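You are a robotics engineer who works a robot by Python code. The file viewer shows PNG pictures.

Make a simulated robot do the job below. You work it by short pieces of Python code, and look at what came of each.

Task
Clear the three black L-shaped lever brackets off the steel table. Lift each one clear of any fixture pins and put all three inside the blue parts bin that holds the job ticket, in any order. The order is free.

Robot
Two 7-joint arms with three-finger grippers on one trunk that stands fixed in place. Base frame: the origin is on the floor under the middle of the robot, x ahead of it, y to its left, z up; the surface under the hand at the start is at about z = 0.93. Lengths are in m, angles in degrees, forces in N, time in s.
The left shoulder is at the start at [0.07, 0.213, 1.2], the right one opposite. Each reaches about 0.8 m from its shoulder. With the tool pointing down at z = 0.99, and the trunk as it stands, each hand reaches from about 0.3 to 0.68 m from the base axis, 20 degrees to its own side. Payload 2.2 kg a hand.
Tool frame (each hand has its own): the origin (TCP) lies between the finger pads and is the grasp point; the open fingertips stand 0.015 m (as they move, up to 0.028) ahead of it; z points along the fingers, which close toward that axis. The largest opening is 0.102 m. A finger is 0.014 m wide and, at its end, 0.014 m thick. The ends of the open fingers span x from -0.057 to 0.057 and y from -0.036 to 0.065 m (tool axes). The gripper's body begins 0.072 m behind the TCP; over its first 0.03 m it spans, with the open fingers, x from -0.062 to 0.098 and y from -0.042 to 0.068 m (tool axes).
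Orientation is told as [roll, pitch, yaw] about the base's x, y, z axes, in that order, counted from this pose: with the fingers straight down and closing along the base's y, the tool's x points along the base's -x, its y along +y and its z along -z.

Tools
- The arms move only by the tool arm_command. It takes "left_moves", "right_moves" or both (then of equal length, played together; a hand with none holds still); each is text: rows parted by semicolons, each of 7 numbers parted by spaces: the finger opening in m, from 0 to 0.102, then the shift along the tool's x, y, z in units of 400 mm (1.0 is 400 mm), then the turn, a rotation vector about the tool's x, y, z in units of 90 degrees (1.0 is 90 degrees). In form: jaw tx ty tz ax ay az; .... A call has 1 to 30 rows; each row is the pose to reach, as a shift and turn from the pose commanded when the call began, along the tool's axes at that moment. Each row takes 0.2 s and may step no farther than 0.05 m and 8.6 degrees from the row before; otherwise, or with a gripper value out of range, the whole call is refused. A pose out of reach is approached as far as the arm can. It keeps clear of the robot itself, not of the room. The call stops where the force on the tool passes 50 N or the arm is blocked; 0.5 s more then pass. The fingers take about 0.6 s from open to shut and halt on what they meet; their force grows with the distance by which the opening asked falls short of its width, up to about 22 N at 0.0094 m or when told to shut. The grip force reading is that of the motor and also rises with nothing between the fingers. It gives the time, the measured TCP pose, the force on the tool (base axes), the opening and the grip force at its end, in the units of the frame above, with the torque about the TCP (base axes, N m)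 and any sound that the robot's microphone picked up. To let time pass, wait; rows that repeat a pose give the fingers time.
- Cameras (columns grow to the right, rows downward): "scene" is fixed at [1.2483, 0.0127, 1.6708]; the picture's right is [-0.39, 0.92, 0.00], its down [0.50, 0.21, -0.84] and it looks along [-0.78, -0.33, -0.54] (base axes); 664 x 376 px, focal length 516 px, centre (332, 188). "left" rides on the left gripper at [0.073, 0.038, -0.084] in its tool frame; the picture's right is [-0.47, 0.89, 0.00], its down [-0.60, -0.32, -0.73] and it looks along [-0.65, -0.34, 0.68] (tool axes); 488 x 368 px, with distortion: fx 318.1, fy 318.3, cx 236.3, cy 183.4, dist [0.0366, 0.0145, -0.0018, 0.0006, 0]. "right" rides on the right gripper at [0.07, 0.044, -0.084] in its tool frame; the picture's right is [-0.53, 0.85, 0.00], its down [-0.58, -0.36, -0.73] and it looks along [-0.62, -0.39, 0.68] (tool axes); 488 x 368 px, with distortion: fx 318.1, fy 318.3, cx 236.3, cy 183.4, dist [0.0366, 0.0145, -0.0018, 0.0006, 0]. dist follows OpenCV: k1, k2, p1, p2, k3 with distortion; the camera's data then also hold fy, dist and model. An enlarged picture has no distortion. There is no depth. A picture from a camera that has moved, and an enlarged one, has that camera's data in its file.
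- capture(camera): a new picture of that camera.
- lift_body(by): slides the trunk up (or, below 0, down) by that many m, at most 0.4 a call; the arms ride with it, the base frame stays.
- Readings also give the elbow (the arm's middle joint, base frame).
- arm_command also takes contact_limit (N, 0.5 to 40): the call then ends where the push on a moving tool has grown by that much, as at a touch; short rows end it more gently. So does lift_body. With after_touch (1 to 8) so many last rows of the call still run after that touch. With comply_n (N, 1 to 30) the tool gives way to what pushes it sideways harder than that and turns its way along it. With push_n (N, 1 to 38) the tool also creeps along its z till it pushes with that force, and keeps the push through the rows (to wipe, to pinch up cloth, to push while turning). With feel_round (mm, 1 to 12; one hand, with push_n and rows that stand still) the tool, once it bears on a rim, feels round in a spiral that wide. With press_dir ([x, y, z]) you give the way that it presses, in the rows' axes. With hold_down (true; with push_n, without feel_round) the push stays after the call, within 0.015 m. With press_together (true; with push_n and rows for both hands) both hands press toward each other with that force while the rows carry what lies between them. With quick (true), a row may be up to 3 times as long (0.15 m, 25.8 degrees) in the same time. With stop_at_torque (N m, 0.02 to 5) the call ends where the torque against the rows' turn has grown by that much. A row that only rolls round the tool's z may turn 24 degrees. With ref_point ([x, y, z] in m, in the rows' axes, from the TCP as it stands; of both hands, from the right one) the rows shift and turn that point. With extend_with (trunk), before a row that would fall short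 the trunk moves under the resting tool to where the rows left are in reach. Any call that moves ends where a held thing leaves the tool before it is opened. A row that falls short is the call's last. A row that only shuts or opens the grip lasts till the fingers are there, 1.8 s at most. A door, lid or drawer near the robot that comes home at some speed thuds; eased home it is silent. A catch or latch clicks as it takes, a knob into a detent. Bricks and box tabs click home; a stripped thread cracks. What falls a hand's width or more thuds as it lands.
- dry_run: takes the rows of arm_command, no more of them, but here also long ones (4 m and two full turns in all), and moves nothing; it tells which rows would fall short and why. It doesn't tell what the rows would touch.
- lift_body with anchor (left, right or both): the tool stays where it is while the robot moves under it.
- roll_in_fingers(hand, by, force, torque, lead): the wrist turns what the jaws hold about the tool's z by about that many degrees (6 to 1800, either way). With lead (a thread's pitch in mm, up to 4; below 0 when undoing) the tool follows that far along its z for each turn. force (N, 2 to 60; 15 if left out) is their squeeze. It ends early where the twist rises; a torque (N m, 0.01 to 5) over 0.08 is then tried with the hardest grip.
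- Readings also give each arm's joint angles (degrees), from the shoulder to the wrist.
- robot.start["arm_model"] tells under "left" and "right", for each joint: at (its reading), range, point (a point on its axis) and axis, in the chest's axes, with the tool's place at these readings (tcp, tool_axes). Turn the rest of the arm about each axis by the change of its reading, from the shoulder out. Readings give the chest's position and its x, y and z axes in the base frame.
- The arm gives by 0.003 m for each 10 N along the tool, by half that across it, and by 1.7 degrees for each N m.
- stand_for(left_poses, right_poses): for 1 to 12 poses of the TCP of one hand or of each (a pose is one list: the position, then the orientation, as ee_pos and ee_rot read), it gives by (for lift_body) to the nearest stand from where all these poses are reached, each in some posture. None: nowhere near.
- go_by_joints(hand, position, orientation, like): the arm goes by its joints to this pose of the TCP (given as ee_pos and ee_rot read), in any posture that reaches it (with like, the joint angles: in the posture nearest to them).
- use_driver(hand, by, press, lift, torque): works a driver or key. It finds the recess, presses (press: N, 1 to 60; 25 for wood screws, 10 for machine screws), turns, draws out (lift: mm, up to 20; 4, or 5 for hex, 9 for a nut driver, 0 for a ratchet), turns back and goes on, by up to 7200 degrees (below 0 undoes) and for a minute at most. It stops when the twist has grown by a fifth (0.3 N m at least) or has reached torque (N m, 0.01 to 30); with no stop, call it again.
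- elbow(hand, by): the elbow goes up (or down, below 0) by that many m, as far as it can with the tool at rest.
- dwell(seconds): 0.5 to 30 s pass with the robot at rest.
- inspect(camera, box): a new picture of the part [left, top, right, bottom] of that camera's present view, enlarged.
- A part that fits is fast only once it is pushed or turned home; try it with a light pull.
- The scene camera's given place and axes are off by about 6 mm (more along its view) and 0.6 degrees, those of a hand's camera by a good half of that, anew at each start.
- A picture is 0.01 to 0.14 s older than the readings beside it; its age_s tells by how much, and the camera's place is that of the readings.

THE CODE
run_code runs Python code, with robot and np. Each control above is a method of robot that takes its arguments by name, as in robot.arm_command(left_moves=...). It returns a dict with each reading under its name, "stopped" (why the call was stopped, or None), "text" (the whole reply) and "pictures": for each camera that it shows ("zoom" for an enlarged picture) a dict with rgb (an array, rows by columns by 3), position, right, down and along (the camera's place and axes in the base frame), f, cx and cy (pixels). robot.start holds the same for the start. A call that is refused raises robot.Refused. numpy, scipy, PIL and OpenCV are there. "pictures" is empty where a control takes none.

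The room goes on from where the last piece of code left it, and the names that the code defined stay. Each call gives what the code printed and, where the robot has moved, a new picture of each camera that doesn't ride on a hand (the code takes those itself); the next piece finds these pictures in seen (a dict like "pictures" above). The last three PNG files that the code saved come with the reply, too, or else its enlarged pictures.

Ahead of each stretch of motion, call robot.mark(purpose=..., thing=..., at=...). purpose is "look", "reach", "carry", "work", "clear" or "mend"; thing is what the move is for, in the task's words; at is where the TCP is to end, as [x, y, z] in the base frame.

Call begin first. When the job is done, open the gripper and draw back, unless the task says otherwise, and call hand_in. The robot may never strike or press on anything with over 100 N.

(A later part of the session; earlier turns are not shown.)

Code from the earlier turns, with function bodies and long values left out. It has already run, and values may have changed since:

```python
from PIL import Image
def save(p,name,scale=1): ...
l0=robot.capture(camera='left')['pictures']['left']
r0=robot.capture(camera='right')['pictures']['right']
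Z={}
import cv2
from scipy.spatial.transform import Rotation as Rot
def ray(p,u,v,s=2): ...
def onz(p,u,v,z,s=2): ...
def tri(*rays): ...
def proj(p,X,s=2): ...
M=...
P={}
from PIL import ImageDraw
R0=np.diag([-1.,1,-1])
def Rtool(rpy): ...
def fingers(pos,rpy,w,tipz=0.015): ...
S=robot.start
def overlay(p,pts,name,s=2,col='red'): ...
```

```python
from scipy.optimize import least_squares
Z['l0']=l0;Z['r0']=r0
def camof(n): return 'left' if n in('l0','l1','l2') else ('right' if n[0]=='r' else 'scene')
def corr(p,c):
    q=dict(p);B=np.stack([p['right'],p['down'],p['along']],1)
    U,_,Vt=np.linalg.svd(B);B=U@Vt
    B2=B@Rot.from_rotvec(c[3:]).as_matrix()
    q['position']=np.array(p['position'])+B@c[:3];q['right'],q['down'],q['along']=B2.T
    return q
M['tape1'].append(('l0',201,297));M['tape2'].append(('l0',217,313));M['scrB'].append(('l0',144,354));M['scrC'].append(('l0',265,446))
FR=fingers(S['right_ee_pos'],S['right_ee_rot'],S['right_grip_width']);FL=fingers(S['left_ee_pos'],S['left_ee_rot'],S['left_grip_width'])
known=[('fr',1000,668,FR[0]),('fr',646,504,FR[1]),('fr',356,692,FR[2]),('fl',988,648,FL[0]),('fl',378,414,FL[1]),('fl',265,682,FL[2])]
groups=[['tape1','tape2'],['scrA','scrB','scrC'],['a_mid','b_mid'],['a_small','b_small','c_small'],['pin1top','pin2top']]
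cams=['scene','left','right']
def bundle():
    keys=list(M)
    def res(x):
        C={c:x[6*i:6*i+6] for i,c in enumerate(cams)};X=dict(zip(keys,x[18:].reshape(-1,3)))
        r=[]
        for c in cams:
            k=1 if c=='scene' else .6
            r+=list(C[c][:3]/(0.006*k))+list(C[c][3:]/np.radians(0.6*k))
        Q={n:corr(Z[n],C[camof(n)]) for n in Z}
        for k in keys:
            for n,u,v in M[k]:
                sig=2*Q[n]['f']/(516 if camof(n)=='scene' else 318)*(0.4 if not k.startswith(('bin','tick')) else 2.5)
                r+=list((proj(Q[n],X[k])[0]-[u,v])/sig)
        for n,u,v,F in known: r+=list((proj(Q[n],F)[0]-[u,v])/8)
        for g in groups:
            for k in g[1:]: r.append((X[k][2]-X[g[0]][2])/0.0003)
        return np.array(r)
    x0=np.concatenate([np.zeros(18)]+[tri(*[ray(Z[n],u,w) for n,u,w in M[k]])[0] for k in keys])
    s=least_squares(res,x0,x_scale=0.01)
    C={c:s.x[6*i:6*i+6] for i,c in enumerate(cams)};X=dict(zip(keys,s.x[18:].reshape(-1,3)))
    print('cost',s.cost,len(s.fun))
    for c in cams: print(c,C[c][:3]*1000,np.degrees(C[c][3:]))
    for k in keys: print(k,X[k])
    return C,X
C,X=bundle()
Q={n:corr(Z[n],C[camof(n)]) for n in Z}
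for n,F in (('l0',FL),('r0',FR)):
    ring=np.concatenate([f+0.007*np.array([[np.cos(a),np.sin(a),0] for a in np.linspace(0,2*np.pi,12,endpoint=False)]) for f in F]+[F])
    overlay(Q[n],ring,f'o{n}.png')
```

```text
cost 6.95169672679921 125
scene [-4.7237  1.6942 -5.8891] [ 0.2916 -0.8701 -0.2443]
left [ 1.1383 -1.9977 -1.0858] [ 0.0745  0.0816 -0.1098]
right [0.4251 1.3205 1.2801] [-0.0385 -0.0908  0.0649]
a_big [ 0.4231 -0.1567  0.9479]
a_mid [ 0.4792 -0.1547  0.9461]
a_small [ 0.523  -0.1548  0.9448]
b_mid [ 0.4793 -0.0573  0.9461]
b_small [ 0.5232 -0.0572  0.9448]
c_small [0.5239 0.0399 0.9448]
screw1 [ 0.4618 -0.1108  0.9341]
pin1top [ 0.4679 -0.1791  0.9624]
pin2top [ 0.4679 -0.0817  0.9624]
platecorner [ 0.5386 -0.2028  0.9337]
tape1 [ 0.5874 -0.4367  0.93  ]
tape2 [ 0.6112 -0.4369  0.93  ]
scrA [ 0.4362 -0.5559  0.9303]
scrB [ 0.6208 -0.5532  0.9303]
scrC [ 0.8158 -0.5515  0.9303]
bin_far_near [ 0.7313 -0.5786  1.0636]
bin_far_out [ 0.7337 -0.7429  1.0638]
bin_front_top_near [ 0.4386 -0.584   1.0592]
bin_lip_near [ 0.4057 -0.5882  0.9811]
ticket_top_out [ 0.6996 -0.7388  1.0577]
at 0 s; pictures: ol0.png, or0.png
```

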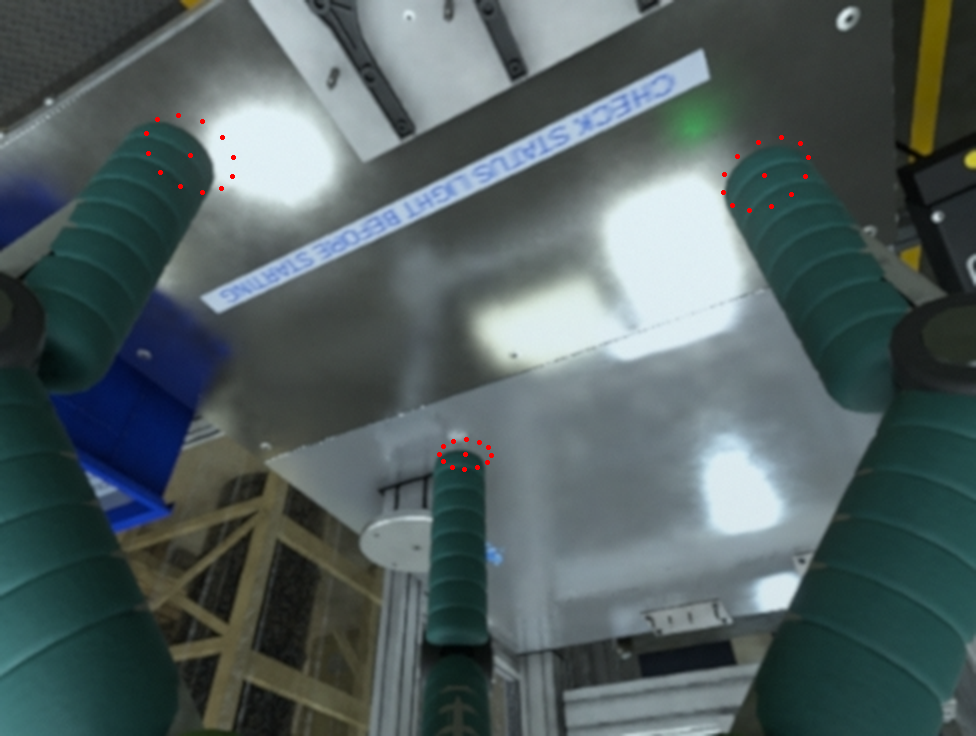

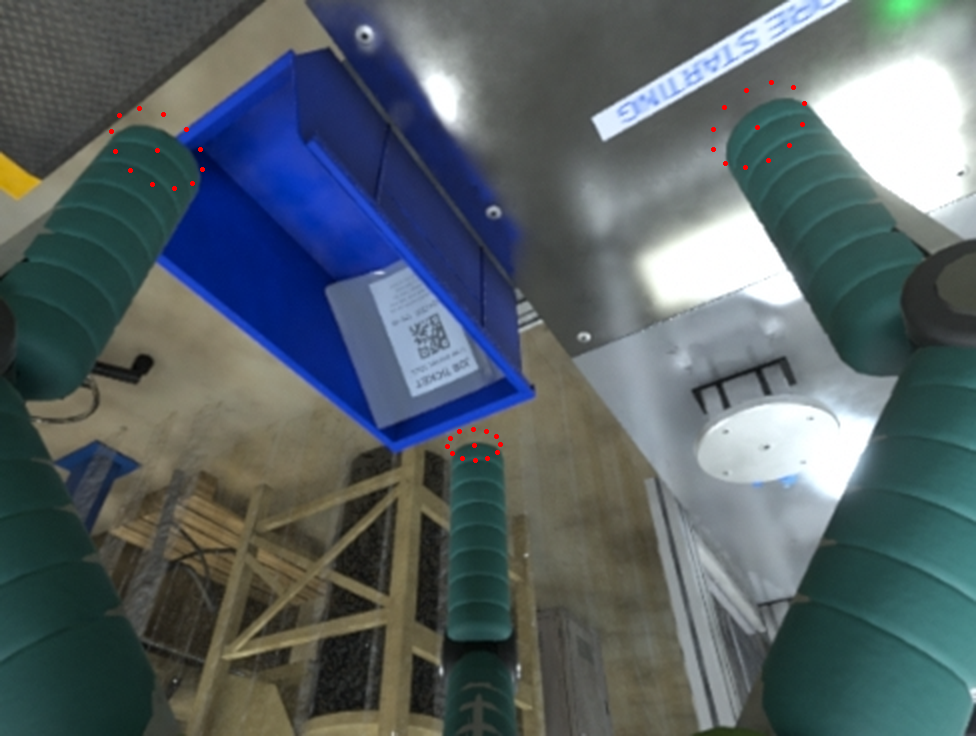

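```python
def ortho(p,z,xr,yr,res=0.0002):
    xs=np.arange(xr[0],xr[1],res);ys=np.arange(yr[0],yr[1],res)
    YY,XX=np.meshgrid(ys,xs)
    uv=proj(p,np.stack([XX.ravel(),YY.ravel(),np.full(XX.size,z)],1),1).reshape(*XX.shape,2).astype('float32')-0.5
    im=Image.fromarray(cv2.remap(p['rgb'].astype('uint8'),uv[...,0],uv[...,1],cv2.INTER_CUBIC))
    d=ImageDraw.Draw(im)
    for x in np.arange(np.ceil(xr[0]*100)/100,xr[1],0.01):
        v=(x-xr[0])/res;d.line([0,v,im.width,v],fill=(90,160,90));d.text((2,v),f'{x:.2f}',fill='yellow')
    for y in np.arange(np.ceil(yr[0]*100)/100,yr[1],0.01):
        u=(y-yr[0])/res;d.line([u,0,u,im.height],fill=(90,160,90));d.text((u+2,12),f'{y:.2f}',fill='yellow')
    return im
ortho(Q['a'],0.944,(0.39,0.55),(-0.2,-0.06)).save('oa.png')
ortho(Q['b'],0.944,(0.39,0.55),(-0.1,0.04)).save('ob.png')
ortho(Q['c'],0.944,(0.39,0.55),(0.0,0.14)).save('oc.png')
for n,u,v in [('a',366,62),('a',597,121),('a',241,279),('b',314,65),('b',557,127),('b',210,295),('c',296,30),('c',554,96),('c',218,274),('c',922,196),('c',872,458)]:
    print('pin',n,onz(Q[n],u,v,0.9624))
for n,u,v in [('a',218,683),('a',299,707),('a',738,347),('b',210,720),('b',296,744),('b',707,362),('c',245,722),('c',337,748),('c',715,340)]:
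    print('bottom corner',n,onz(Q[n],u,v,0.934))
for zz in (0.942,0.944,0.946): print(zz,onz(Q['a'],222,632,zz),onz(Q['a'],304,655,zz))
print('bin')
for zz in (0.915,0.925,0.93):
  print(zz,[onz(Q['r1'],u,v,zz) for u,v in [(374,73),(672,450),(170,233),(383,440),(367,452),(488,408)]])
  print(zz,[onz(Q['bin'],u,v,zz) for u,v in [(310,593),(568,686),(700,251),(540,406)]])
```

```text
pin a [ 0.4045 -0.1757  0.9624]
pin a [ 0.4039 -0.1343  0.9624]
pin a [ 0.468  -0.1791  0.9624]
pin b [ 0.4048 -0.0783  0.9624]
pin b [ 0.4041 -0.0374  0.9624]
pin b [ 0.4681 -0.0818  0.9624]
pin c [0.4054 0.0189 0.9624]
pin c [0.4048 0.0596 0.9624]
pin c [0.4683 0.0154 0.9624]
pin c [0.4053 0.116  0.9624]
pin c [0.4684 0.1125 0.9624]
bottom corner a [ 0.5317 -0.1613  0.934 ]
bottom corner a [ 0.5315 -0.1477  0.934 ]
bottom corner a [ 0.4189 -0.1027  0.934 ]
bottom corner b [ 0.5319 -0.064   0.934 ]
bottom corner b [ 0.5314 -0.0506  0.934 ]
bottom corner b [ 0.4193 -0.0057  0.934 ]
bottom corner c [0.5321 0.0334 0.934 ]
bottom corner c [0.5317 0.0469 0.934 ]
bottom corner c [0.4198 0.0916 0.934 ]
0.942 [ 0.5283 -0.1622  0.942 ] [ 0.528  -0.1486  0.942 ]
0.944 [ 0.5303 -0.1617  0.944 ] [ 0.53   -0.1481  0.944 ]
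0.946 [ 0.5323 -0.1613  0.946 ] [ 0.532  -0.1477  0.946 ]
bin
0.915 [array([ 0.4312, -0.5905,  0.915 ]), array([ 0.7224, -0.5849,  0.915 ]), array([ 0.435 , -0.7448,  0.915 ]), array([ 0.6118, -0.7432,  0.915 ]), array([ 0.6139, -0.7592,  0.915 ]), array([ 0.628 , -0.6681,  0.915 ])]
0.915 [array([ 0.727 , -0.7427,  0.915 ]), array([ 0.7256, -0.5929,  0.915 ]), array([ 0.4267, -0.7438,  0.915 ]), array([ 0.574 , -0.7353,  0.915 ])]
0.925 [array([ 0.4292, -0.5867,  0.925 ]), array([ 0.7148, -0.5812,  0.925 ]), array([ 0.4329, -0.738 ,  0.925 ]), array([ 0.6063, -0.7365,  0.925 ]), array([ 0.6084, -0.7522,  0.925 ]), array([ 0.6222, -0.6628,  0.925 ])]
0.925 [array([ 0.734 , -0.7328,  0.925 ]), array([ 0.7326, -0.5849,  0.925 ]), array([ 0.4376, -0.7338,  0.925 ]), array([ 0.583 , -0.7254,  0.925 ])]
0.93 [array([ 0.4281, -0.5847,  0.93  ]), array([ 0.7111, -0.5793,  0.93  ]), array([ 0.4318, -0.7347,  0.93  ]), array([ 0.6036, -0.7332,  0.93  ]), array([ 0.6056, -0.7487,  0.93  ]), array([ 0.6194, -0.6602,  0.93  ])]
0.93 [array([ 0.7375, -0.7278,  0.93  ]), array([ 0.7361, -0.5809,  0.93  ]), array([ 0.4431, -0.7289,  0.93  ]), array([ 0.5875, -0.7205,  0.93  ])]
at 0 s; pictures: oa.png, ob.png, oc.png
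```

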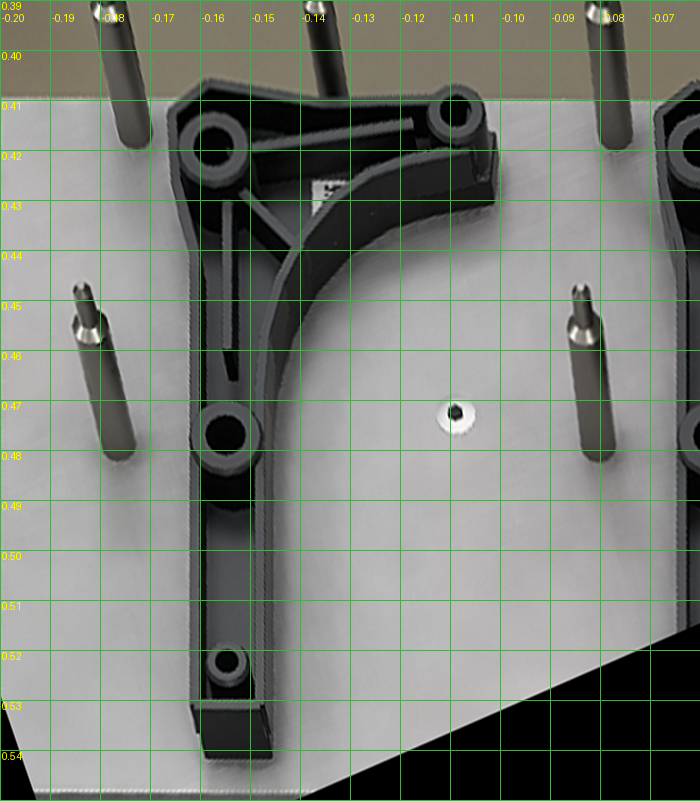

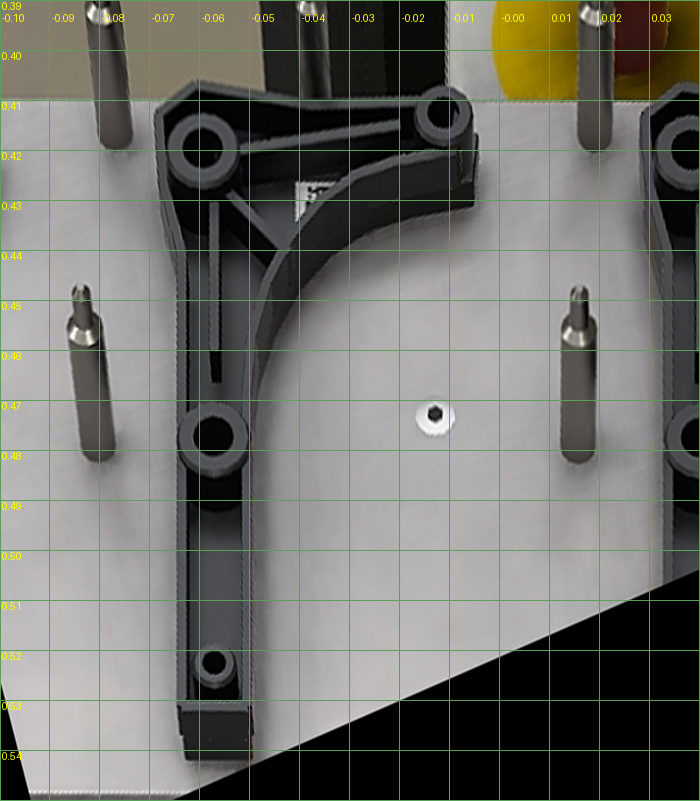

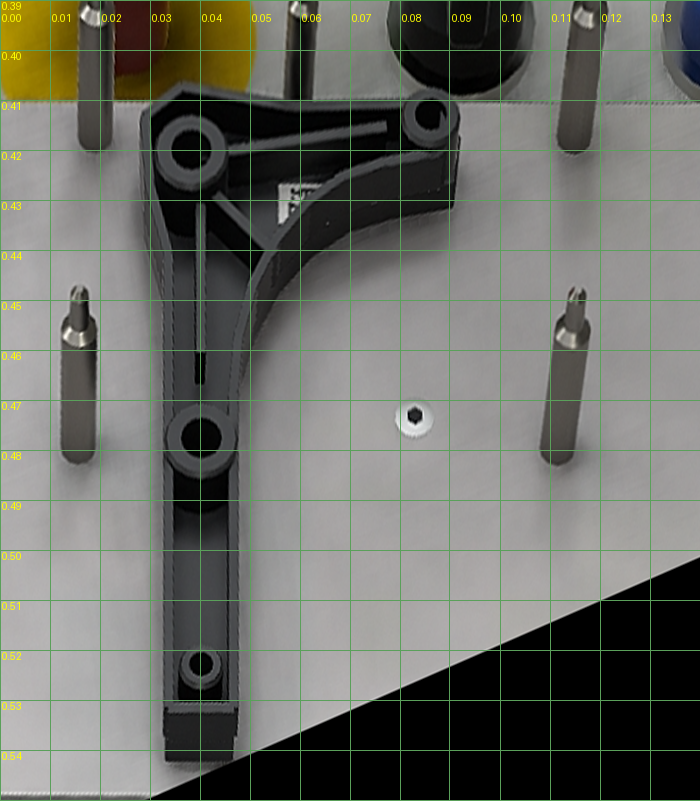

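```python
for name,cam,box in [('r2','right',[75,10,215,115]),('r3','right',[145,120,285,230]),('bin2','scene',[140,160,270,234]),('bin3','scene',[70,215,200,320])]:
    p=robot.inspect(camera=cam,box=box)['pictures']['zoom'];Z[name]=p;Q[name]=corr(p,C[cam])
    im=Image.fromarray((255*(p['rgb']/255.)**0.65).astype('uint8'));im=im.resize((im.width*2,im.height*2),Image.LANCZOS)
    if name!='bin3': im.save(f'z{name}.png')
am=S['arm_model']['right'];pt=np.array(am['point'])
print(np.linalg.norm(pt[3]-pt[1]),np.linalg.norm(pt[5]-pt[3]))
for pose in ([0.46,-0.663,0.95,0,0,30],[0.44,-0.66,0.95,0,0,30],[0.468,0.036,0.964,0,0,120],[0.468,-0.159,0.964,0,0,120]):
    print(pose,robot.stand_for(right_poses=[pose])['text'])
```

```text
0.3029577693342754 0.27991321869465186
[0.46, -0.663, 0.95, 0, 0, 30] by: None
[0.44, -0.66, 0.95, 0, 0, 30] by: None
[0.468, 0.036, 0.964, 0, 0, 120] by: 0.0
[0.468, -0.159, 0.964, 0, 0, 120] by: 0.0
at 0 s; pictures: scene, zr2.png, zr3.png, zbin2.png
```

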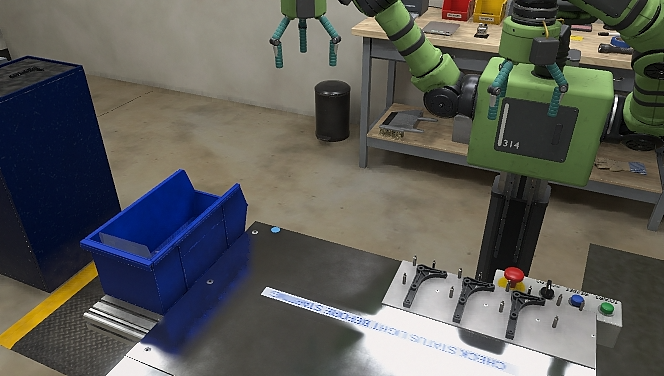

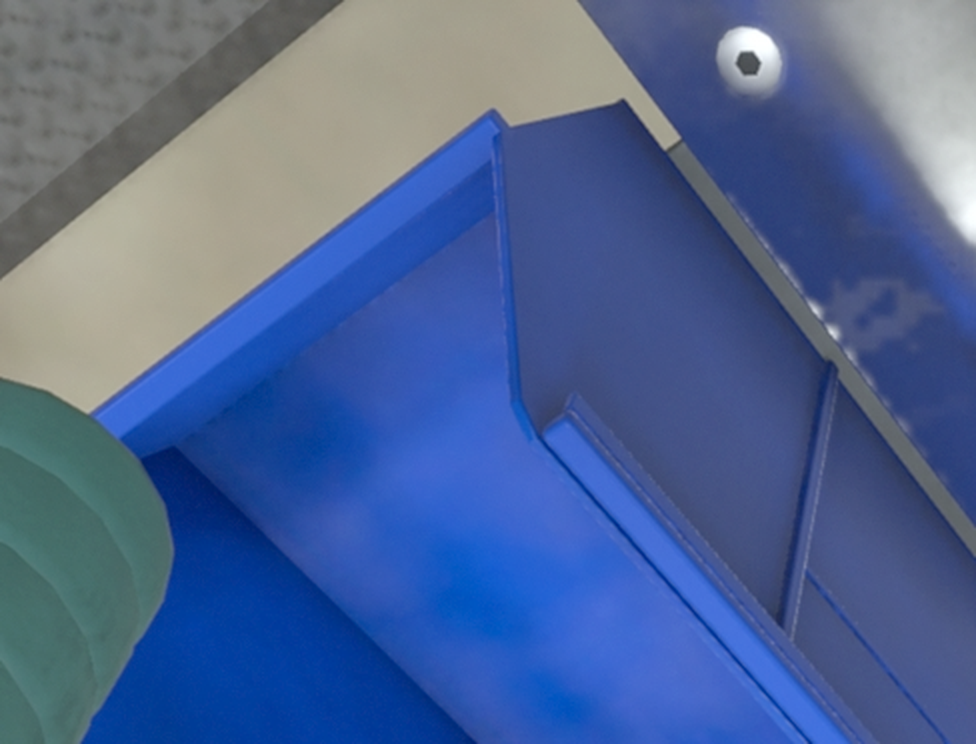

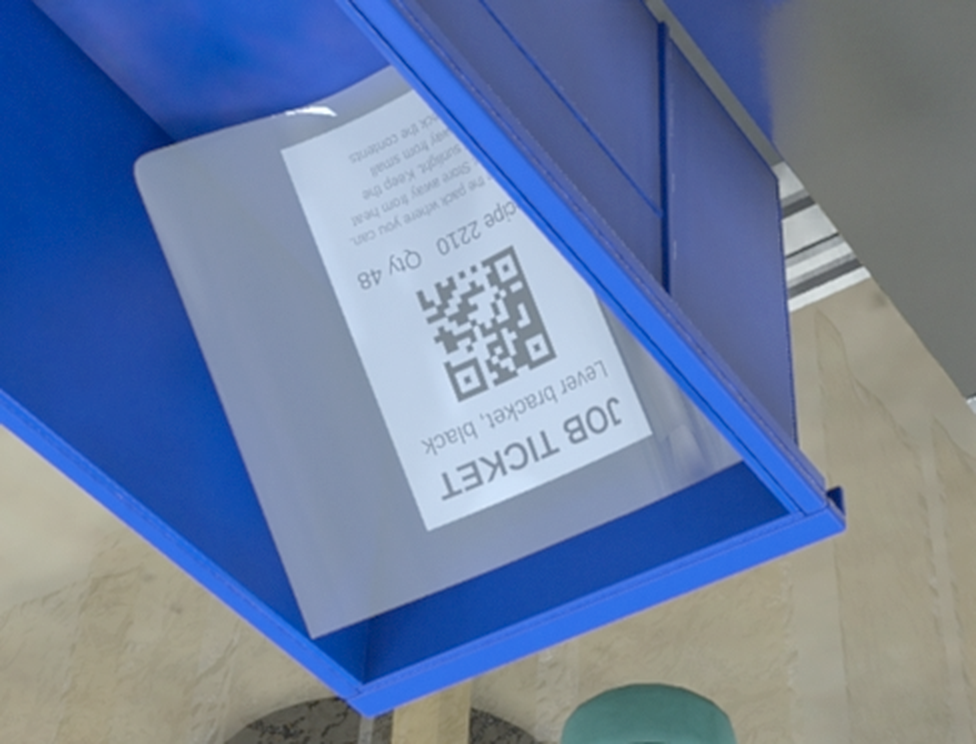

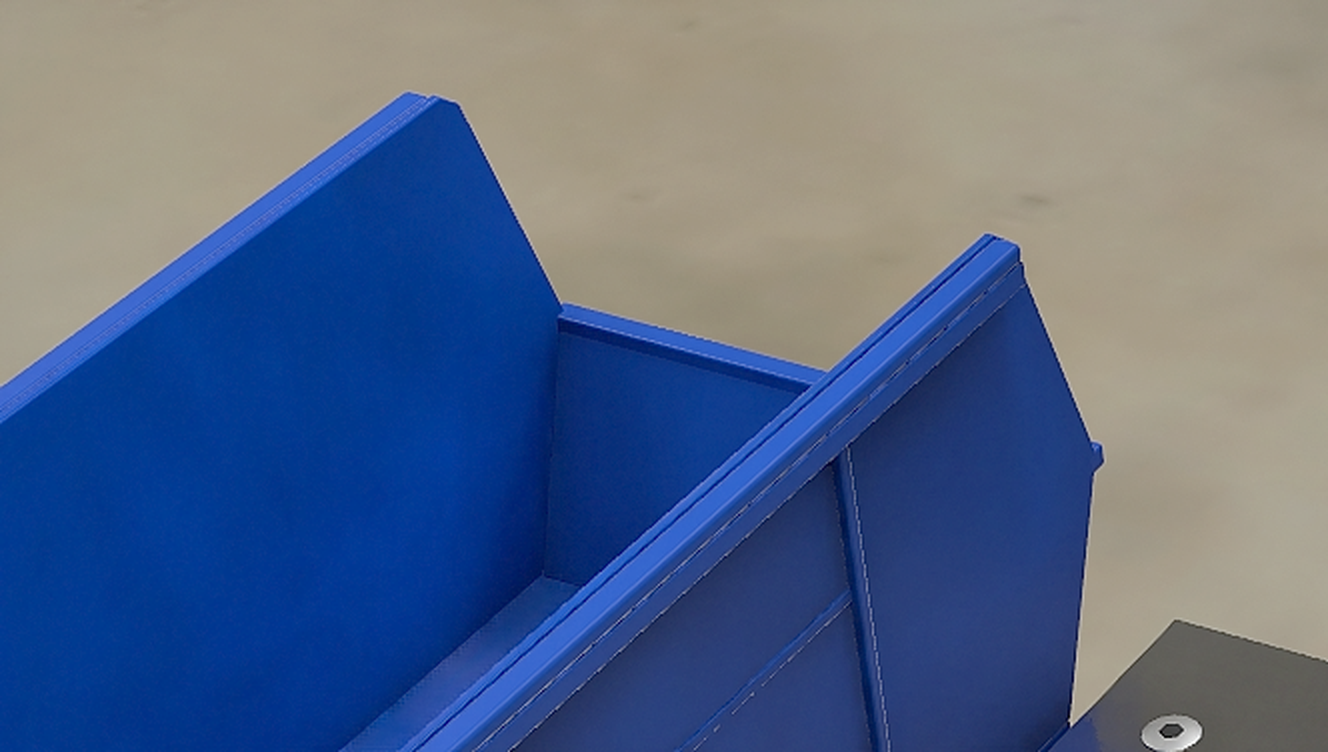

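```python
def T(*a): 
    x,e=tri(*[ray(Q[n],u,v) for n,u,v in a]);return x,[float(i) for i in e]
print('floor corner',T(('r2',175,448),('bin2',544,576)))
print('lip near',T(('r2',494,110),('bin2',1101,445)))
print('rim front outer',T(('r2',566,414),('bin2',1018,245)))
print('rim front inner',T(('r2',543,434),('bin2',998,240)))
print('rib',T(('r2',807,568),('bin2',848,596)))
print('rib top',T(('r2',785,628),('bin2',842,450)))
print('back inner near',T(('r3',787,515),('bin',511,436)))
print('back inner out',T(('r3',364,683),('bin',236,347)))
print('ticket',T(('r3',312,638),('bin',286,320)))
print('back bottom near',T(('r3',779,180),('bin',568,688)))
print('rim z1.062',onz(Q['r2'],530,440,1.062),onz(Q['r2'],790,742,1.062),onz(Q['r3'],787,515,1.062),onz(Q['r3'],364,683,1.062),onz(Q['r3'],0,390,1.062),onz(Q['bin2'],442,98,1.062),onz(Q['bin2'],986,235,1.062))
SH=np.array([0.07,-0.2133,1.2])
def rpy_of(R): return Rot.from_matrix(R@R0.T).as_euler('xyz',degrees=True)
def Rlean(yaw,tilt,az):
    # fingers lean toward azimuth az
    ax=np.array([np.sin(np.radians(az)),-np.cos(np.radians(az)),0])
    return Rot.from_rotvec(ax*np.radians(tilt)).as_matrix()@Rtool([0,0,yaw])
for x in (0.465,0.495,0.525):
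  for az in (-45,-25):
    for t in range(4,32,2):
        R=Rlean(30,t,az);p=np.array([x,-0.665,0.96])
        r=robot.stand_for(right_poses=[list(p)+list(rpy_of(R))])
        if r['by'] is not None:
            print(x,az,t,r['by'],R[:,2],np.linalg.norm(p-0.2135*R[:,2]-SH));break
```

```text
floor corner (array([ 0.4326, -0.739 ,  0.921 ]), [0.8, 0.8])
lip near (array([ 0.405 , -0.5879,  0.9829]), [0.6, 0.6])
rim front outer (array([ 0.4378, -0.5815,  1.0587]), [0.1, 0.1])
rim front inner (array([ 0.4381, -0.587 ,  1.0591]), [0.4, 0.4])
rib (array([ 0.5078, -0.5866,  1.008 ]), [0.3, 0.3])
rib top (array([ 0.5025, -0.5852,  1.0424]), [1.3, 1.3])
back inner near (array([ 0.7247, -0.5912,  1.0602]), [0.6, 0.6])
back inner out (array([ 0.726 , -0.7393,  1.06  ]), [1.2, 1.2])
ticket (array([ 0.7003, -0.738 ,  1.0585]), [0.3, 0.3])
back bottom near (array([ 0.7288, -0.5892,  0.9181]), [0.4, 0.4])
rim z1.062 [ 0.437  -0.5888  1.062 ] [ 0.5148 -0.5902  1.062 ] [ 0.7233 -0.591   1.062 ] [ 0.7229 -0.7359  1.062 ] [ 0.5722 -0.7374  1.062 ] [ 0.4404 -0.7356  1.062 ] [ 0.4414 -0.5872  1.062 ]
0.465 -45 14 0.0 [ 0.1711 -0.1711 -0.9703] 0.5495064875564746
0.465 -25 16 0.0 [ 0.2498 -0.1165 -0.9613] 0.5478388985979841
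0.495 -45 20 0.0 [ 0.2418 -0.2418 -0.9397] 0.5486398050308638
0.495 -25 22 0.0 [ 0.3395 -0.1583 -0.9272] 0.5483381297334015
0.525 -45 26 0.0 [ 0.31   -0.31   -0.8988] 0.549655751023195
0.525 -25 28 0.0 [ 0.4255 -0.1984 -0.8829] 0.5502928284018602
at 0 s; pictures: scene
```

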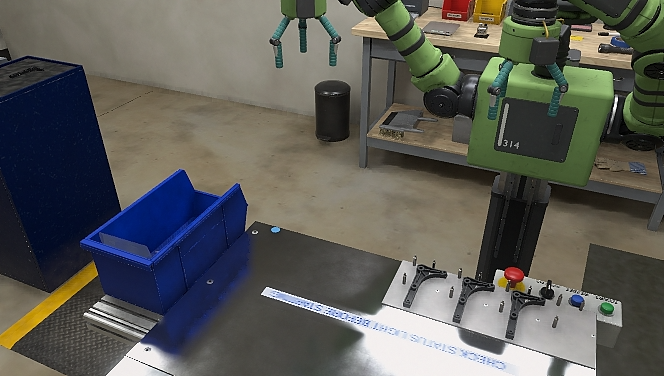

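```python
from scipy.spatial.transform import Slerp
cur=dict(p=np.array(S['right_ee_pos']),R=Rtool(S['right_ee_rot']),w=0.1)
def rows_of(poses,ref=None):
    ref=ref or cur
    out=[]
    for p,R,w in poses:
        t=ref['R'].T@(np.array(p)-ref['p'])/0.4
        a=np.degrees(Rot.from_matrix(ref['R'].T@R).as_rotvec())/90
        out.append(f"{w:.4f} "+" ".join(f"{v:.5f}" for v in [*t,*a]))
    return "; ".join(out)
for x,t in [(0.465,6),(0.465,8),(0.465,10),(0.465,12),(0.465,14),(0.525,20),(0.525,23)]:
    R=Rlean(30,t,-45);p=np.array([x,-0.665,0.96])
    r=robot.dry_run(right_moves=rows_of([(p-0.16*R[:,2],R,0.1),(p,R,0.1)]))
    print(x,t,round(np.linalg.norm(p-0.2135*R[:,2]-SH),3),r['text'])
print(r.keys())
for y in (-0.159,-0.062,0.0355):
  for yaw in (0,120,-120):
    R=Rtool([0,0,yaw])
    r=robot.dry_run(right_moves=rows_of([([0.46,-0.3,1.08],R,0.06),([0.468,y,1.02],R,0.06),([0.468,y,0.964],R,0.06)]))
    print(y,yaw,r['text'])
```

```text
0.465 6 0.578 right hand would fall short: row 2 (row 2: joint 1, 5 at its end (1 is at the shoulder); short by 0.021 m and 0.0 degrees; another posture of the arm reaches the last pose; with extend_with the robot looks for a place from which the rows are in reach)
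0.465 8 0.571 every row is in reach
0.465 10 0.564 every row is in reach
0.465 12 0.557 every row is in reach
0.465 14 0.55 every row is in reach
0.525 20 0.569 right hand would fall short: row 2 (row 2: joint 1 at its end (1 is at the shoulder); short by 0.01 m and 0.0 degrees; another posture of the arm reaches the last pose; with extend_with the robot looks for a place from which the rows are in reach)
0.525 23 0.559 every row is in reach
dict_keys(['stopped', 'text', 'every row is in reach', 'pictures'])
-0.159 0 every row is in reach
-0.159 120 every row is in reach
-0.159 -120 right hand would fall short: row 2, 3 (row 2: joint 2, 7 at its end (1 is at the shoulder); short by 0.011 m and 0.0 degrees; another posture of the arm reaches the last pose; with extend_with the robot looks for a place from which the rows are in reach)
-0.062 0 right hand would fall short: row 2, 3 (row 2: joint 1, 2 at its end (1 is at the shoulder); short by 0.064 m and 0.0 degrees; another posture of the arm reaches the last pose; with extend_with the robot looks for a place from which the rows are in reach)
-0.062 120 right hand would fall short: row 2, 3 (row 2: joint 1, 2 at its end (1 is at the shoulder); short by 0.063 m and 0.0 degrees; another posture of the arm reaches the last pose; with extend_with the robot looks for a place from which the rows are in reach)
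-0.062 -120 right hand would fall short: row 2, 3 (row 2: joint 2, 7 at its end (1 is at the shoulder); short by 0.104 m and 0.0 degrees; another posture of the arm reaches the last pose; with extend_with the robot looks for a place from which the rows are in reach)
0.0355 0 right hand would fall short: row 2, 3 (row 2: joint 1, 2 at its end (1 is at the shoulder); short by 0.159 m and 0.0 degrees; another posture of the arm reaches the last pose; with extend_with the robot looks for a place from which the rows are in reach)
0.0355 120 right hand would fall short: row 2, 3 (row 2: joint 1, 2 at its end (1 is at the shoulder); short by 0.159 m and 0.0 degrees; another posture of the arm reaches the last pose; with extend_with the robot looks for a place from which the rows are in reach)
0.0355 -120 right hand would fall short: row 2, 3 (row 2: joint 2, 7 at its end (1 is at the shoulder); short by 0.2 m and 0.0 degrees; another posture of the arm reaches the last pose; with extend_with the robot looks for a place from which the rows are in reach)
at 0 s; pictures: scene
```

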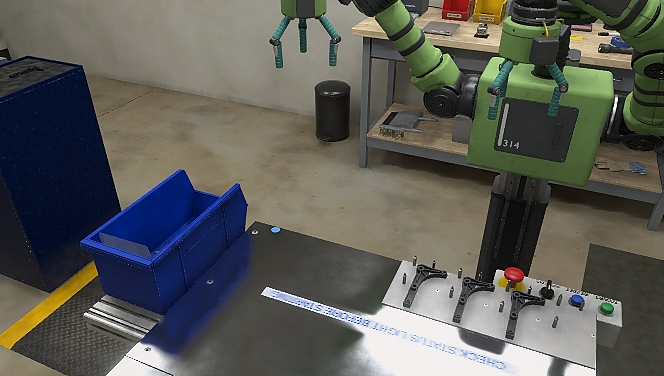

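```python
def fk(q,hand='right',chest=np.array([0,0,1.2])):
    m=S['arm_model'][hand];R=np.eye(3);t=np.zeros(3);pts=[]
    for i in range(7):
        p=np.array(m['point'][i]);a=np.array(m['axis'][i]);a/=np.linalg.norm(a)
        pts.append(R@p+t+chest)
        Ri=Rot.from_rotvec(a*np.radians(q[i]-m['at'][i])).as_matrix()
        t=t+R@(p-Ri@p);R=R@Ri
    return R@np.array(m['tcp'])+t+chest,R@np.array(m['tool_axes']).T,np.array(pts)
rg=np.array(am['range'])
def ik(p,R,q0,wreg=1e-5):
    def f(q):
        pp,RR,_=fk(q)
        return np.concatenate([pp-p,0.2*Rot.from_matrix(RR@R.T).as_rotvec(),wreg*(q-q0)])
    s=least_squares(f,np.clip(q0,rg[:,0]+1,rg[:,1]-1),bounds=(rg[:,0],rg[:,1]),x_scale=50)
    return s.x,np.linalg.norm(s.fun[:6])
rng=np.random.default_rng(0)
np.set_printoptions(precision=3,suppress=True,linewidth=160)
for p,R in [([0.468,-0.159,1.02],Rtool([0,0,120])),([0.468,0.0355,0.964],Rtool([0,0,120])),([0.465,-0.665,0.96],Rlean(30,12,-45))]:
    print(p);sol=[]
    for k in range(30):
        q,e=ik(np.array(p),R,rng.uniform(rg[:,0],rg[:,1]))
        if e<1e-3: sol.append(q)
    for q in sorted(sol,key=lambda q:q[0]): print('  ',q.round(0),fk(q)[2][3])
```

```text
[0.468, -0.159, 1.02]
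   [-66. 142.  65. 104. 106. -76. -60.] [ 0.306 -0.38   1.292]
   [-63. 143.  60. 104. -72.  74. 119.] [ 0.304 -0.375  1.304]
   [-58. 145.  54. 104. -68.  69. 117.] [ 0.301 -0.365  1.323]
   [-56. 147.  51. 104. -65.  67. 116.] [ 0.3   -0.36   1.332]
   [-56. 147.  50. 104. -65.  67. 116.] [ 0.3   -0.359  1.333]
   [-56. 147.  50. 104. -65.  67. 116.] [ 0.3   -0.359  1.333]
   [  69.   35.  -55.  104.   77. -115.  -59.] [ 0.319 -0.368  1.121]
   [  69.   35.  -55.  104.   77. -115.  -59.] [ 0.319 -0.368  1.121]
   [  69.   35.  -55.  104. -103.  115.  121.] [ 0.319 -0.368  1.122]
   [  69.   35.  -55.  104. -103.  115.  121.] [ 0.319 -0.368  1.122]
   [ 135.   22. -147.  104.  -49.   54.  106.] [ 0.289 -0.313  1.384]
   [ 135.   22. -147.  104.  -49.   54.  106.] [ 0.289 -0.313  1.384]
[0.468, 0.0355, 0.964]
   [  62.    1.  -57.   84.   56. -115.  -53.] [ 0.345 -0.194  1.074]
   [  62.    1.  -57.   84.   56. -115.  -53.] [ 0.345 -0.194  1.074]
   [ 84.   8. -87.  84. -96.  92. 136.] [ 0.371 -0.227  1.172]
   [ 88.   8. -91.  84.  88. -88. -44.] [ 0.372 -0.227  1.188]
   [ 89.   8. -93.  84. -91.  87. 136.] [ 0.373 -0.227  1.194]
   [ 105.    4. -115.   84.  109.  -69.  -47.] [ 0.365 -0.209  1.268]
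   [ 107.    3. -117.   84.  111.  -67.  -48.] [ 0.363 -0.205  1.276]
   [ 112.    0. -124.   84.  -61.   62.  129.] [ 0.356 -0.191  1.298]
   [ 126.  -13. -146.   84.  -28.   47.  111.] [ 0.319 -0.127  1.35 ]
[0.465, -0.665, 0.96]
   [-66. 115.  32.  46. 120. -61. -58.] [ 0.209 -0.48   1.235]
   [ -66.  139.  -32.   46. -160.  -52.  -88.] [ 0.28  -0.421  1.267]
   [-66. 115.  32.  46. 120. -61. -58.] [ 0.209 -0.48   1.235]
   [-66. 115.  32.  46. 120. -61. -58.] [ 0.209 -0.48   1.236]
   [-65. 116.  30.  46. 121. -61. -58.] [ 0.211 -0.479  1.237]
   [-61. 129. -10.  46. -15.  52. 107.] [ 0.248 -0.449  1.268]
   [-60. 127.  -4.  46. 156. -53. -70.] [ 0.24  -0.455  1.265]
   [  51.   51.    8.   46. -157.   97.  110.] [ 0.232 -0.451  1.104]
   [ 51.  58. -10.  46.  41. -93. -63.] [ 0.214 -0.467  1.119]
   [  52.   61.  -19.   46. -131.   90.  119.] [ 0.208 -0.474  1.128]
   [ 60.  37.  41.  46. -18. -97. -87.] [ 0.279 -0.41   1.103]
   [  61.   67.  -44.   46. -115.   84.  123.] [ 0.198 -0.484  1.152]
   [  62.   68.  -48.   46. -113.   83.  123.] [ 0.197 -0.485  1.156]
   [ 79.  28.  79.  46. 113.  84.  78.] [ 0.321 -0.378  1.157]
   [ 84.  27.  89.  46. 102.  79.  77.] [ 0.324 -0.376  1.176]
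   [ 89.  71. -96.  46. -89.  73. 125.] [ 0.195 -0.489  1.194]
   [89. 27. 97. 46. 92. 74. 76.] [ 0.325 -0.377  1.192]
   [ 94.  28. 106.  46.  80.  69.  76.] [ 0.323 -0.38   1.211]
   [  95.   71. -108.   46.  -84.   71.  125.] [ 0.197 -0.489  1.203]
   [  97.   70. -112.   46.  -82.   70.  125.] [ 0.197 -0.488  1.206]
   [ 100.   30.  117.   46. -114.  -64. -102.] [ 0.316 -0.387  1.23 ]
   [103.  31. 122.  46.  60.  61.  80.] [ 0.312 -0.391  1.238]
   [114.  40. 147.  46.  21.  52.  92.] [ 0.281 -0.42   1.267]
at 0 s; pictures: none, as the robot has not moved
```

```python
q0=np.array(S['right_joint angles'])
for pz in (1.02,):
 for like in ([100,38,-100,104,100,-80,-45],[80,38,-70,104,85,-105,-55],[120,32,-125,104,110,-62,-55],[100,38,-100,104,-80,80,135]):
    pg=np.array([0.468,-0.159,pz])
    q1,e=ik(pg,Rtool([0,0,120]),np.array(like,float));print(q1.round(0),e)
    for s in np.linspace(0,1,9):
        p,R,pts=fk(q0+(q1-q0)*s);d=(pg-cur['p'])/np.linalg.norm(pg-cur['p'])
        print('  ',p,R[:,2],pts[3],pts[5],round(np.linalg.norm(np.cross(p-cur['p'],d)),3))
```

```text
[ 103.   41. -101.  104.   99.  -86.  -58.] 5.69484411573989e-07
   [ 0.39  -0.431  1.363] [-0.001 -0.001 -1.   ] [ 0.152 -0.381  1.438] [ 0.39  -0.431  1.576] 0.001
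   [ 0.331 -0.525  1.312] [ 0.052  0.096 -0.994] [ 0.092 -0.438  1.402] [ 0.32  -0.546  1.525] 0.117
   [ 0.299 -0.57   1.223] [ 0.069  0.232 -0.97 ] [ 0.058 -0.481  1.342] [ 0.285 -0.62   1.43 ] 0.216
   [ 0.309 -0.56   1.123] [ 0.046  0.37  -0.928] [ 0.057 -0.507  1.273] [ 0.299 -0.639  1.322] 0.268
   [ 0.35  -0.502  1.045] [-0.017  0.463 -0.886] [ 0.089 -0.515  1.212] [ 0.354 -0.601  1.234] 0.264
   [ 0.403 -0.412  1.003] [-0.097  0.474 -0.875] [ 0.144 -0.506  1.175] [ 0.424 -0.514  1.19 ] 0.212
   [ 0.444 -0.311  0.995] [-0.15   0.39  -0.908] [ 0.21 -0.48  1.17] [ 0.476 -0.395  1.189] 0.135
   [ 0.464 -0.221  1.005] [-0.125  0.222 -0.967] [ 0.271 -0.44   1.197] [ 0.491 -0.268  1.212] 0.058
   [ 0.468 -0.159  1.02 ] [ 0. -0. -1.] [ 0.311 -0.39   1.25 ] [ 0.468 -0.159  1.233] 0.0
[  80.   40.  -70.  104.   85. -105.  -58.] 1.1797292116794883e-07
   [ 0.39  -0.431  1.363] [-0.001 -0.001 -1.   ] [ 0.152 -0.381  1.438] [ 0.39  -0.431  1.576] 0.001
   [ 0.335 -0.517  1.311] [-0.     0.086 -0.996] [ 0.103 -0.437  1.401] [ 0.335 -0.535  1.523] 0.112
   [ 0.3   -0.56   1.228] [-0.027  0.202 -0.979] [ 0.073 -0.48   1.344] [ 0.306 -0.603  1.437] 0.206
   [ 0.298 -0.559  1.135] [-0.078  0.311 -0.947] [ 0.069 -0.506  1.277] [ 0.315 -0.625  1.338] 0.263
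   [ 0.326 -0.516  1.056] [-0.147  0.376 -0.915] [ 0.093 -0.515  1.213] [ 0.358 -0.597  1.252] 0.274
   [ 0.371 -0.444  1.005] [-0.211  0.368 -0.906] [ 0.139 -0.506  1.163] [ 0.417 -0.522  1.198] 0.241
   [ 0.418 -0.352  0.987] [-0.231  0.285 -0.93 ] [ 0.2   -0.48   1.137] [ 0.468 -0.413  1.185] 0.175
   [ 0.453 -0.253  0.995] [-0.167  0.149 -0.975] [ 0.263 -0.438  1.138] [ 0.488 -0.285  1.203] 0.09
   [ 0.468 -0.159  1.02 ] [ 0. -0. -1.] [ 0.317 -0.385  1.164] [ 0.468 -0.159  1.234] 0.0
[ 122.   35. -126.  104.  112.  -69.  -63.] 5.251412104832833e-07
   [ 0.39  -0.431  1.363] [-0.001 -0.001 -1.   ] [ 0.152 -0.381  1.438] [ 0.39  -0.431  1.576] 0.001
   [ 0.329 -0.533  1.308] [ 0.098  0.123 -0.988] [ 0.085 -0.442  1.398] [ 0.308 -0.559  1.519] 0.126
   [ 0.304 -0.575  1.207] [ 0.15   0.291 -0.945] [ 0.05  -0.486  1.33 ] [ 0.272 -0.637  1.408] 0.228
   [ 0.329 -0.55   1.101] [ 0.144  0.46  -0.876] [ 0.056 -0.511  1.256] [ 0.298 -0.648  1.288] 0.268
   [ 0.385 -0.468  1.028] [ 0.071  0.576 -0.815] [ 0.101 -0.515  1.199] [ 0.37  -0.59   1.202] 0.241
   [ 0.439 -0.356  1.001] [-0.038  0.593 -0.804] [ 0.168 -0.499  1.176] [ 0.447 -0.482  1.172] 0.166
   [ 0.466 -0.248  1.002] [-0.122  0.493 -0.861] [ 0.236 -0.466  1.194] [ 0.492 -0.353  1.186] 0.081
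   [ 0.469 -0.176  1.01 ] [-0.116  0.284 -0.952] [ 0.286 -0.421  1.248] [ 0.494 -0.236  1.214] 0.019
   [ 0.468 -0.159  1.02 ] [ 0. -0. -1.] [ 0.301 -0.366  1.322] [ 0.468 -0.159  1.233] 0.0
[ 103.   41. -101.  104.  -81.   86.  122.] 5.705865457858731e-07
   [ 0.39  -0.431  1.363] [-0.001 -0.001 -1.   ] [ 0.152 -0.381  1.438] [ 0.39  -0.431  1.576] 0.001
   [ 0.374 -0.627  1.335] [ 0.252 -0.382 -0.889] [ 0.092 -0.438  1.402] [ 0.32  -0.546  1.525] 0.17
   [ 0.362 -0.766  1.294] [ 0.361 -0.684 -0.634] [ 0.058 -0.481  1.342] [ 0.285 -0.62   1.43 ] 0.304
   [ 0.424 -0.798  1.253] [ 0.585 -0.744 -0.322] [ 0.057 -0.507  1.273] [ 0.299 -0.639  1.322] 0.36
   [ 0.547 -0.692  1.226] [ 0.905 -0.424 -0.041] [ 0.089 -0.515  1.212] [ 0.354 -0.601  1.234] 0.333
   [ 0.63  -0.46   1.208] [0.964 0.251 0.083] [ 0.144 -0.506  1.175] [ 0.424 -0.514  1.19 ] 0.249
   [ 0.592 -0.217  1.16 ] [ 0.54   0.831 -0.135] [ 0.21 -0.48  1.17] [ 0.476 -0.395  1.189] 0.153
   [ 0.495 -0.11   1.069] [ 0.02   0.742 -0.67 ] [ 0.271 -0.44   1.197] [ 0.491 -0.268  1.212] 0.074
   [ 0.468 -0.159  1.02 ] [ 0. -0. -1.] [ 0.311 -0.39   1.25 ] [ 0.468 -0.159  1.233] 0.0
at 0 s; pictures: none, as the robot has not moved
```

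```python
for pg in ([0.46,-0.22,1.15],[0.49,-0.22,1.16],[0.48,-0.25,1.2]):
 for like in ([120,38,-100,100,100,-95,-55],[135,32,-120,100,110,-85,-55]):
    pg=np.array(pg)
    q1,e=ik(pg,Rtool([0,0,110]),np.array(like,float));print(pg,q1.round(0),e)
    for s in np.linspace(0,1,7)[1:-1]:
        p,R,pts=fk(q0+(q1-q0)*s);d=(pg-cur['p'])/np.linalg.norm(pg-cur['p'])
        print('  ',p,R[:,2],pts[3],round(np.linalg.norm(np.cross(p-cur['p'],d)),3))
```

```text
[ 0.46 -0.22  1.15] [ 119.   47.  -99.   98.  111. -100.  -59.] 4.1878558326121673e-07
   [ 0.305 -0.537  1.307] [ 0.096  0.165 -0.982] [ 0.068 -0.45   1.389] 0.135
   [ 0.286 -0.562  1.199] [ 0.125  0.381 -0.916] [ 0.039 -0.497  1.303] 0.233
   [ 0.335 -0.507  1.113] [ 0.058  0.54  -0.84 ] [ 0.073 -0.515  1.225] 0.244
   [ 0.405 -0.404  1.087] [-0.067  0.543 -0.837] [ 0.149 -0.506  1.194] 0.177
   [ 0.449 -0.294  1.111] [-0.121  0.351 -0.929] [ 0.228 -0.471  1.225] 0.08
[ 0.46 -0.22  1.15] [ 134.   44. -119.   98.  120.  -89.  -64.] 5.987638032756814e-07
   [ 0.302 -0.545  1.302] [ 0.133  0.189 -0.973] [ 0.061 -0.453  1.385] 0.144
   [ 0.292 -0.563  1.184] [ 0.183  0.434 -0.882] [ 0.035 -0.5    1.292] 0.242
   [ 0.356 -0.49   1.099] [ 0.105  0.612 -0.784] [ 0.079 -0.516  1.216] 0.236
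   [ 0.427 -0.369  1.086] [-0.05   0.612 -0.79 ] [ 0.163 -0.502  1.2  ] 0.152
   [ 0.458 -0.263  1.114] [-0.118  0.39  -0.913] [ 0.234 -0.462  1.254] 0.056
[ 0.49 -0.22  1.16] [ 118.   43.  -98.   89.  110. -101.  -63.] 8.814519379548382e-07
   [ 0.305 -0.543  1.306] [ 0.109  0.178 -0.978] [ 0.069 -0.453  1.386] 0.135
   [ 0.287 -0.571  1.194] [ 0.144  0.402 -0.904] [ 0.044 -0.499  1.297] 0.24
   [ 0.342 -0.517  1.105] [ 0.072  0.567 -0.821] [ 0.083 -0.515  1.218] 0.259
   [ 0.42  -0.411  1.08 ] [-0.066  0.571 -0.819] [ 0.164 -0.501  1.189] 0.194
   [ 0.472 -0.299  1.109] [-0.128  0.369 -0.921] [ 0.244 -0.46   1.225] 0.092
[ 0.49 -0.22  1.16] [ 131.   40. -118.   89.  120.  -91.  -68.] 1.1152791261778888e-06
   [ 0.303 -0.549  1.301] [ 0.143  0.203 -0.969] [ 0.063 -0.456  1.382] 0.143
   [ 0.294 -0.57   1.179] [ 0.196  0.454 -0.869] [ 0.04  -0.502  1.287] 0.249
   [ 0.362 -0.499  1.091] [ 0.112  0.636 -0.764] [ 0.089 -0.515  1.21 ] 0.252
   [ 0.44  -0.378  1.078] [-0.054  0.635 -0.771] [ 0.177 -0.497  1.196] 0.17
   [ 0.48  -0.268  1.112] [-0.129  0.406 -0.905] [ 0.25  -0.451  1.252] 0.069
[ 0.48 -0.25  1.2 ] [ 122.   45.  -97.   86.  112. -107.  -67.] 1.1486502015603396e-06
   [ 0.3   -0.542  1.313] [ 0.114  0.181 -0.977] [ 0.067 -0.451  1.387] 0.128
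   [ 0.278 -0.571  1.208] [ 0.155  0.408 -0.899] [ 0.039 -0.498  1.3  ] 0.233
   [ 0.33  -0.524  1.123] [ 0.085  0.577 -0.813] [ 0.077 -0.515  1.223] 0.255
   [ 0.408 -0.428  1.104] [-0.055  0.582 -0.811] [ 0.156 -0.504  1.196] 0.195
   [ 0.461 -0.325  1.139] [-0.121  0.377 -0.918] [ 0.234 -0.466  1.234] 0.096
[ 0.48 -0.25  1.2 ] [ 135.   42. -118.   86.  121.  -98.  -72.] 1.379660117601028e-06
   [ 0.297 -0.548  1.308] [ 0.146  0.204 -0.968] [ 0.06  -0.454  1.384] 0.137
   [ 0.284 -0.572  1.192] [ 0.204  0.459 -0.865] [ 0.035 -0.5    1.29 ] 0.243
   [ 0.35  -0.508  1.109] [ 0.12   0.643 -0.757] [ 0.082 -0.516  1.215] 0.252
   [ 0.428 -0.397  1.1  ] [-0.048  0.642 -0.766] [ 0.168 -0.5    1.202] 0.176
   [ 0.471 -0.296  1.141] [-0.124  0.41  -0.904] [ 0.238 -0.458  1.26 ] 0.076
at 0 s; pictures: none, as the robot has not moved
```

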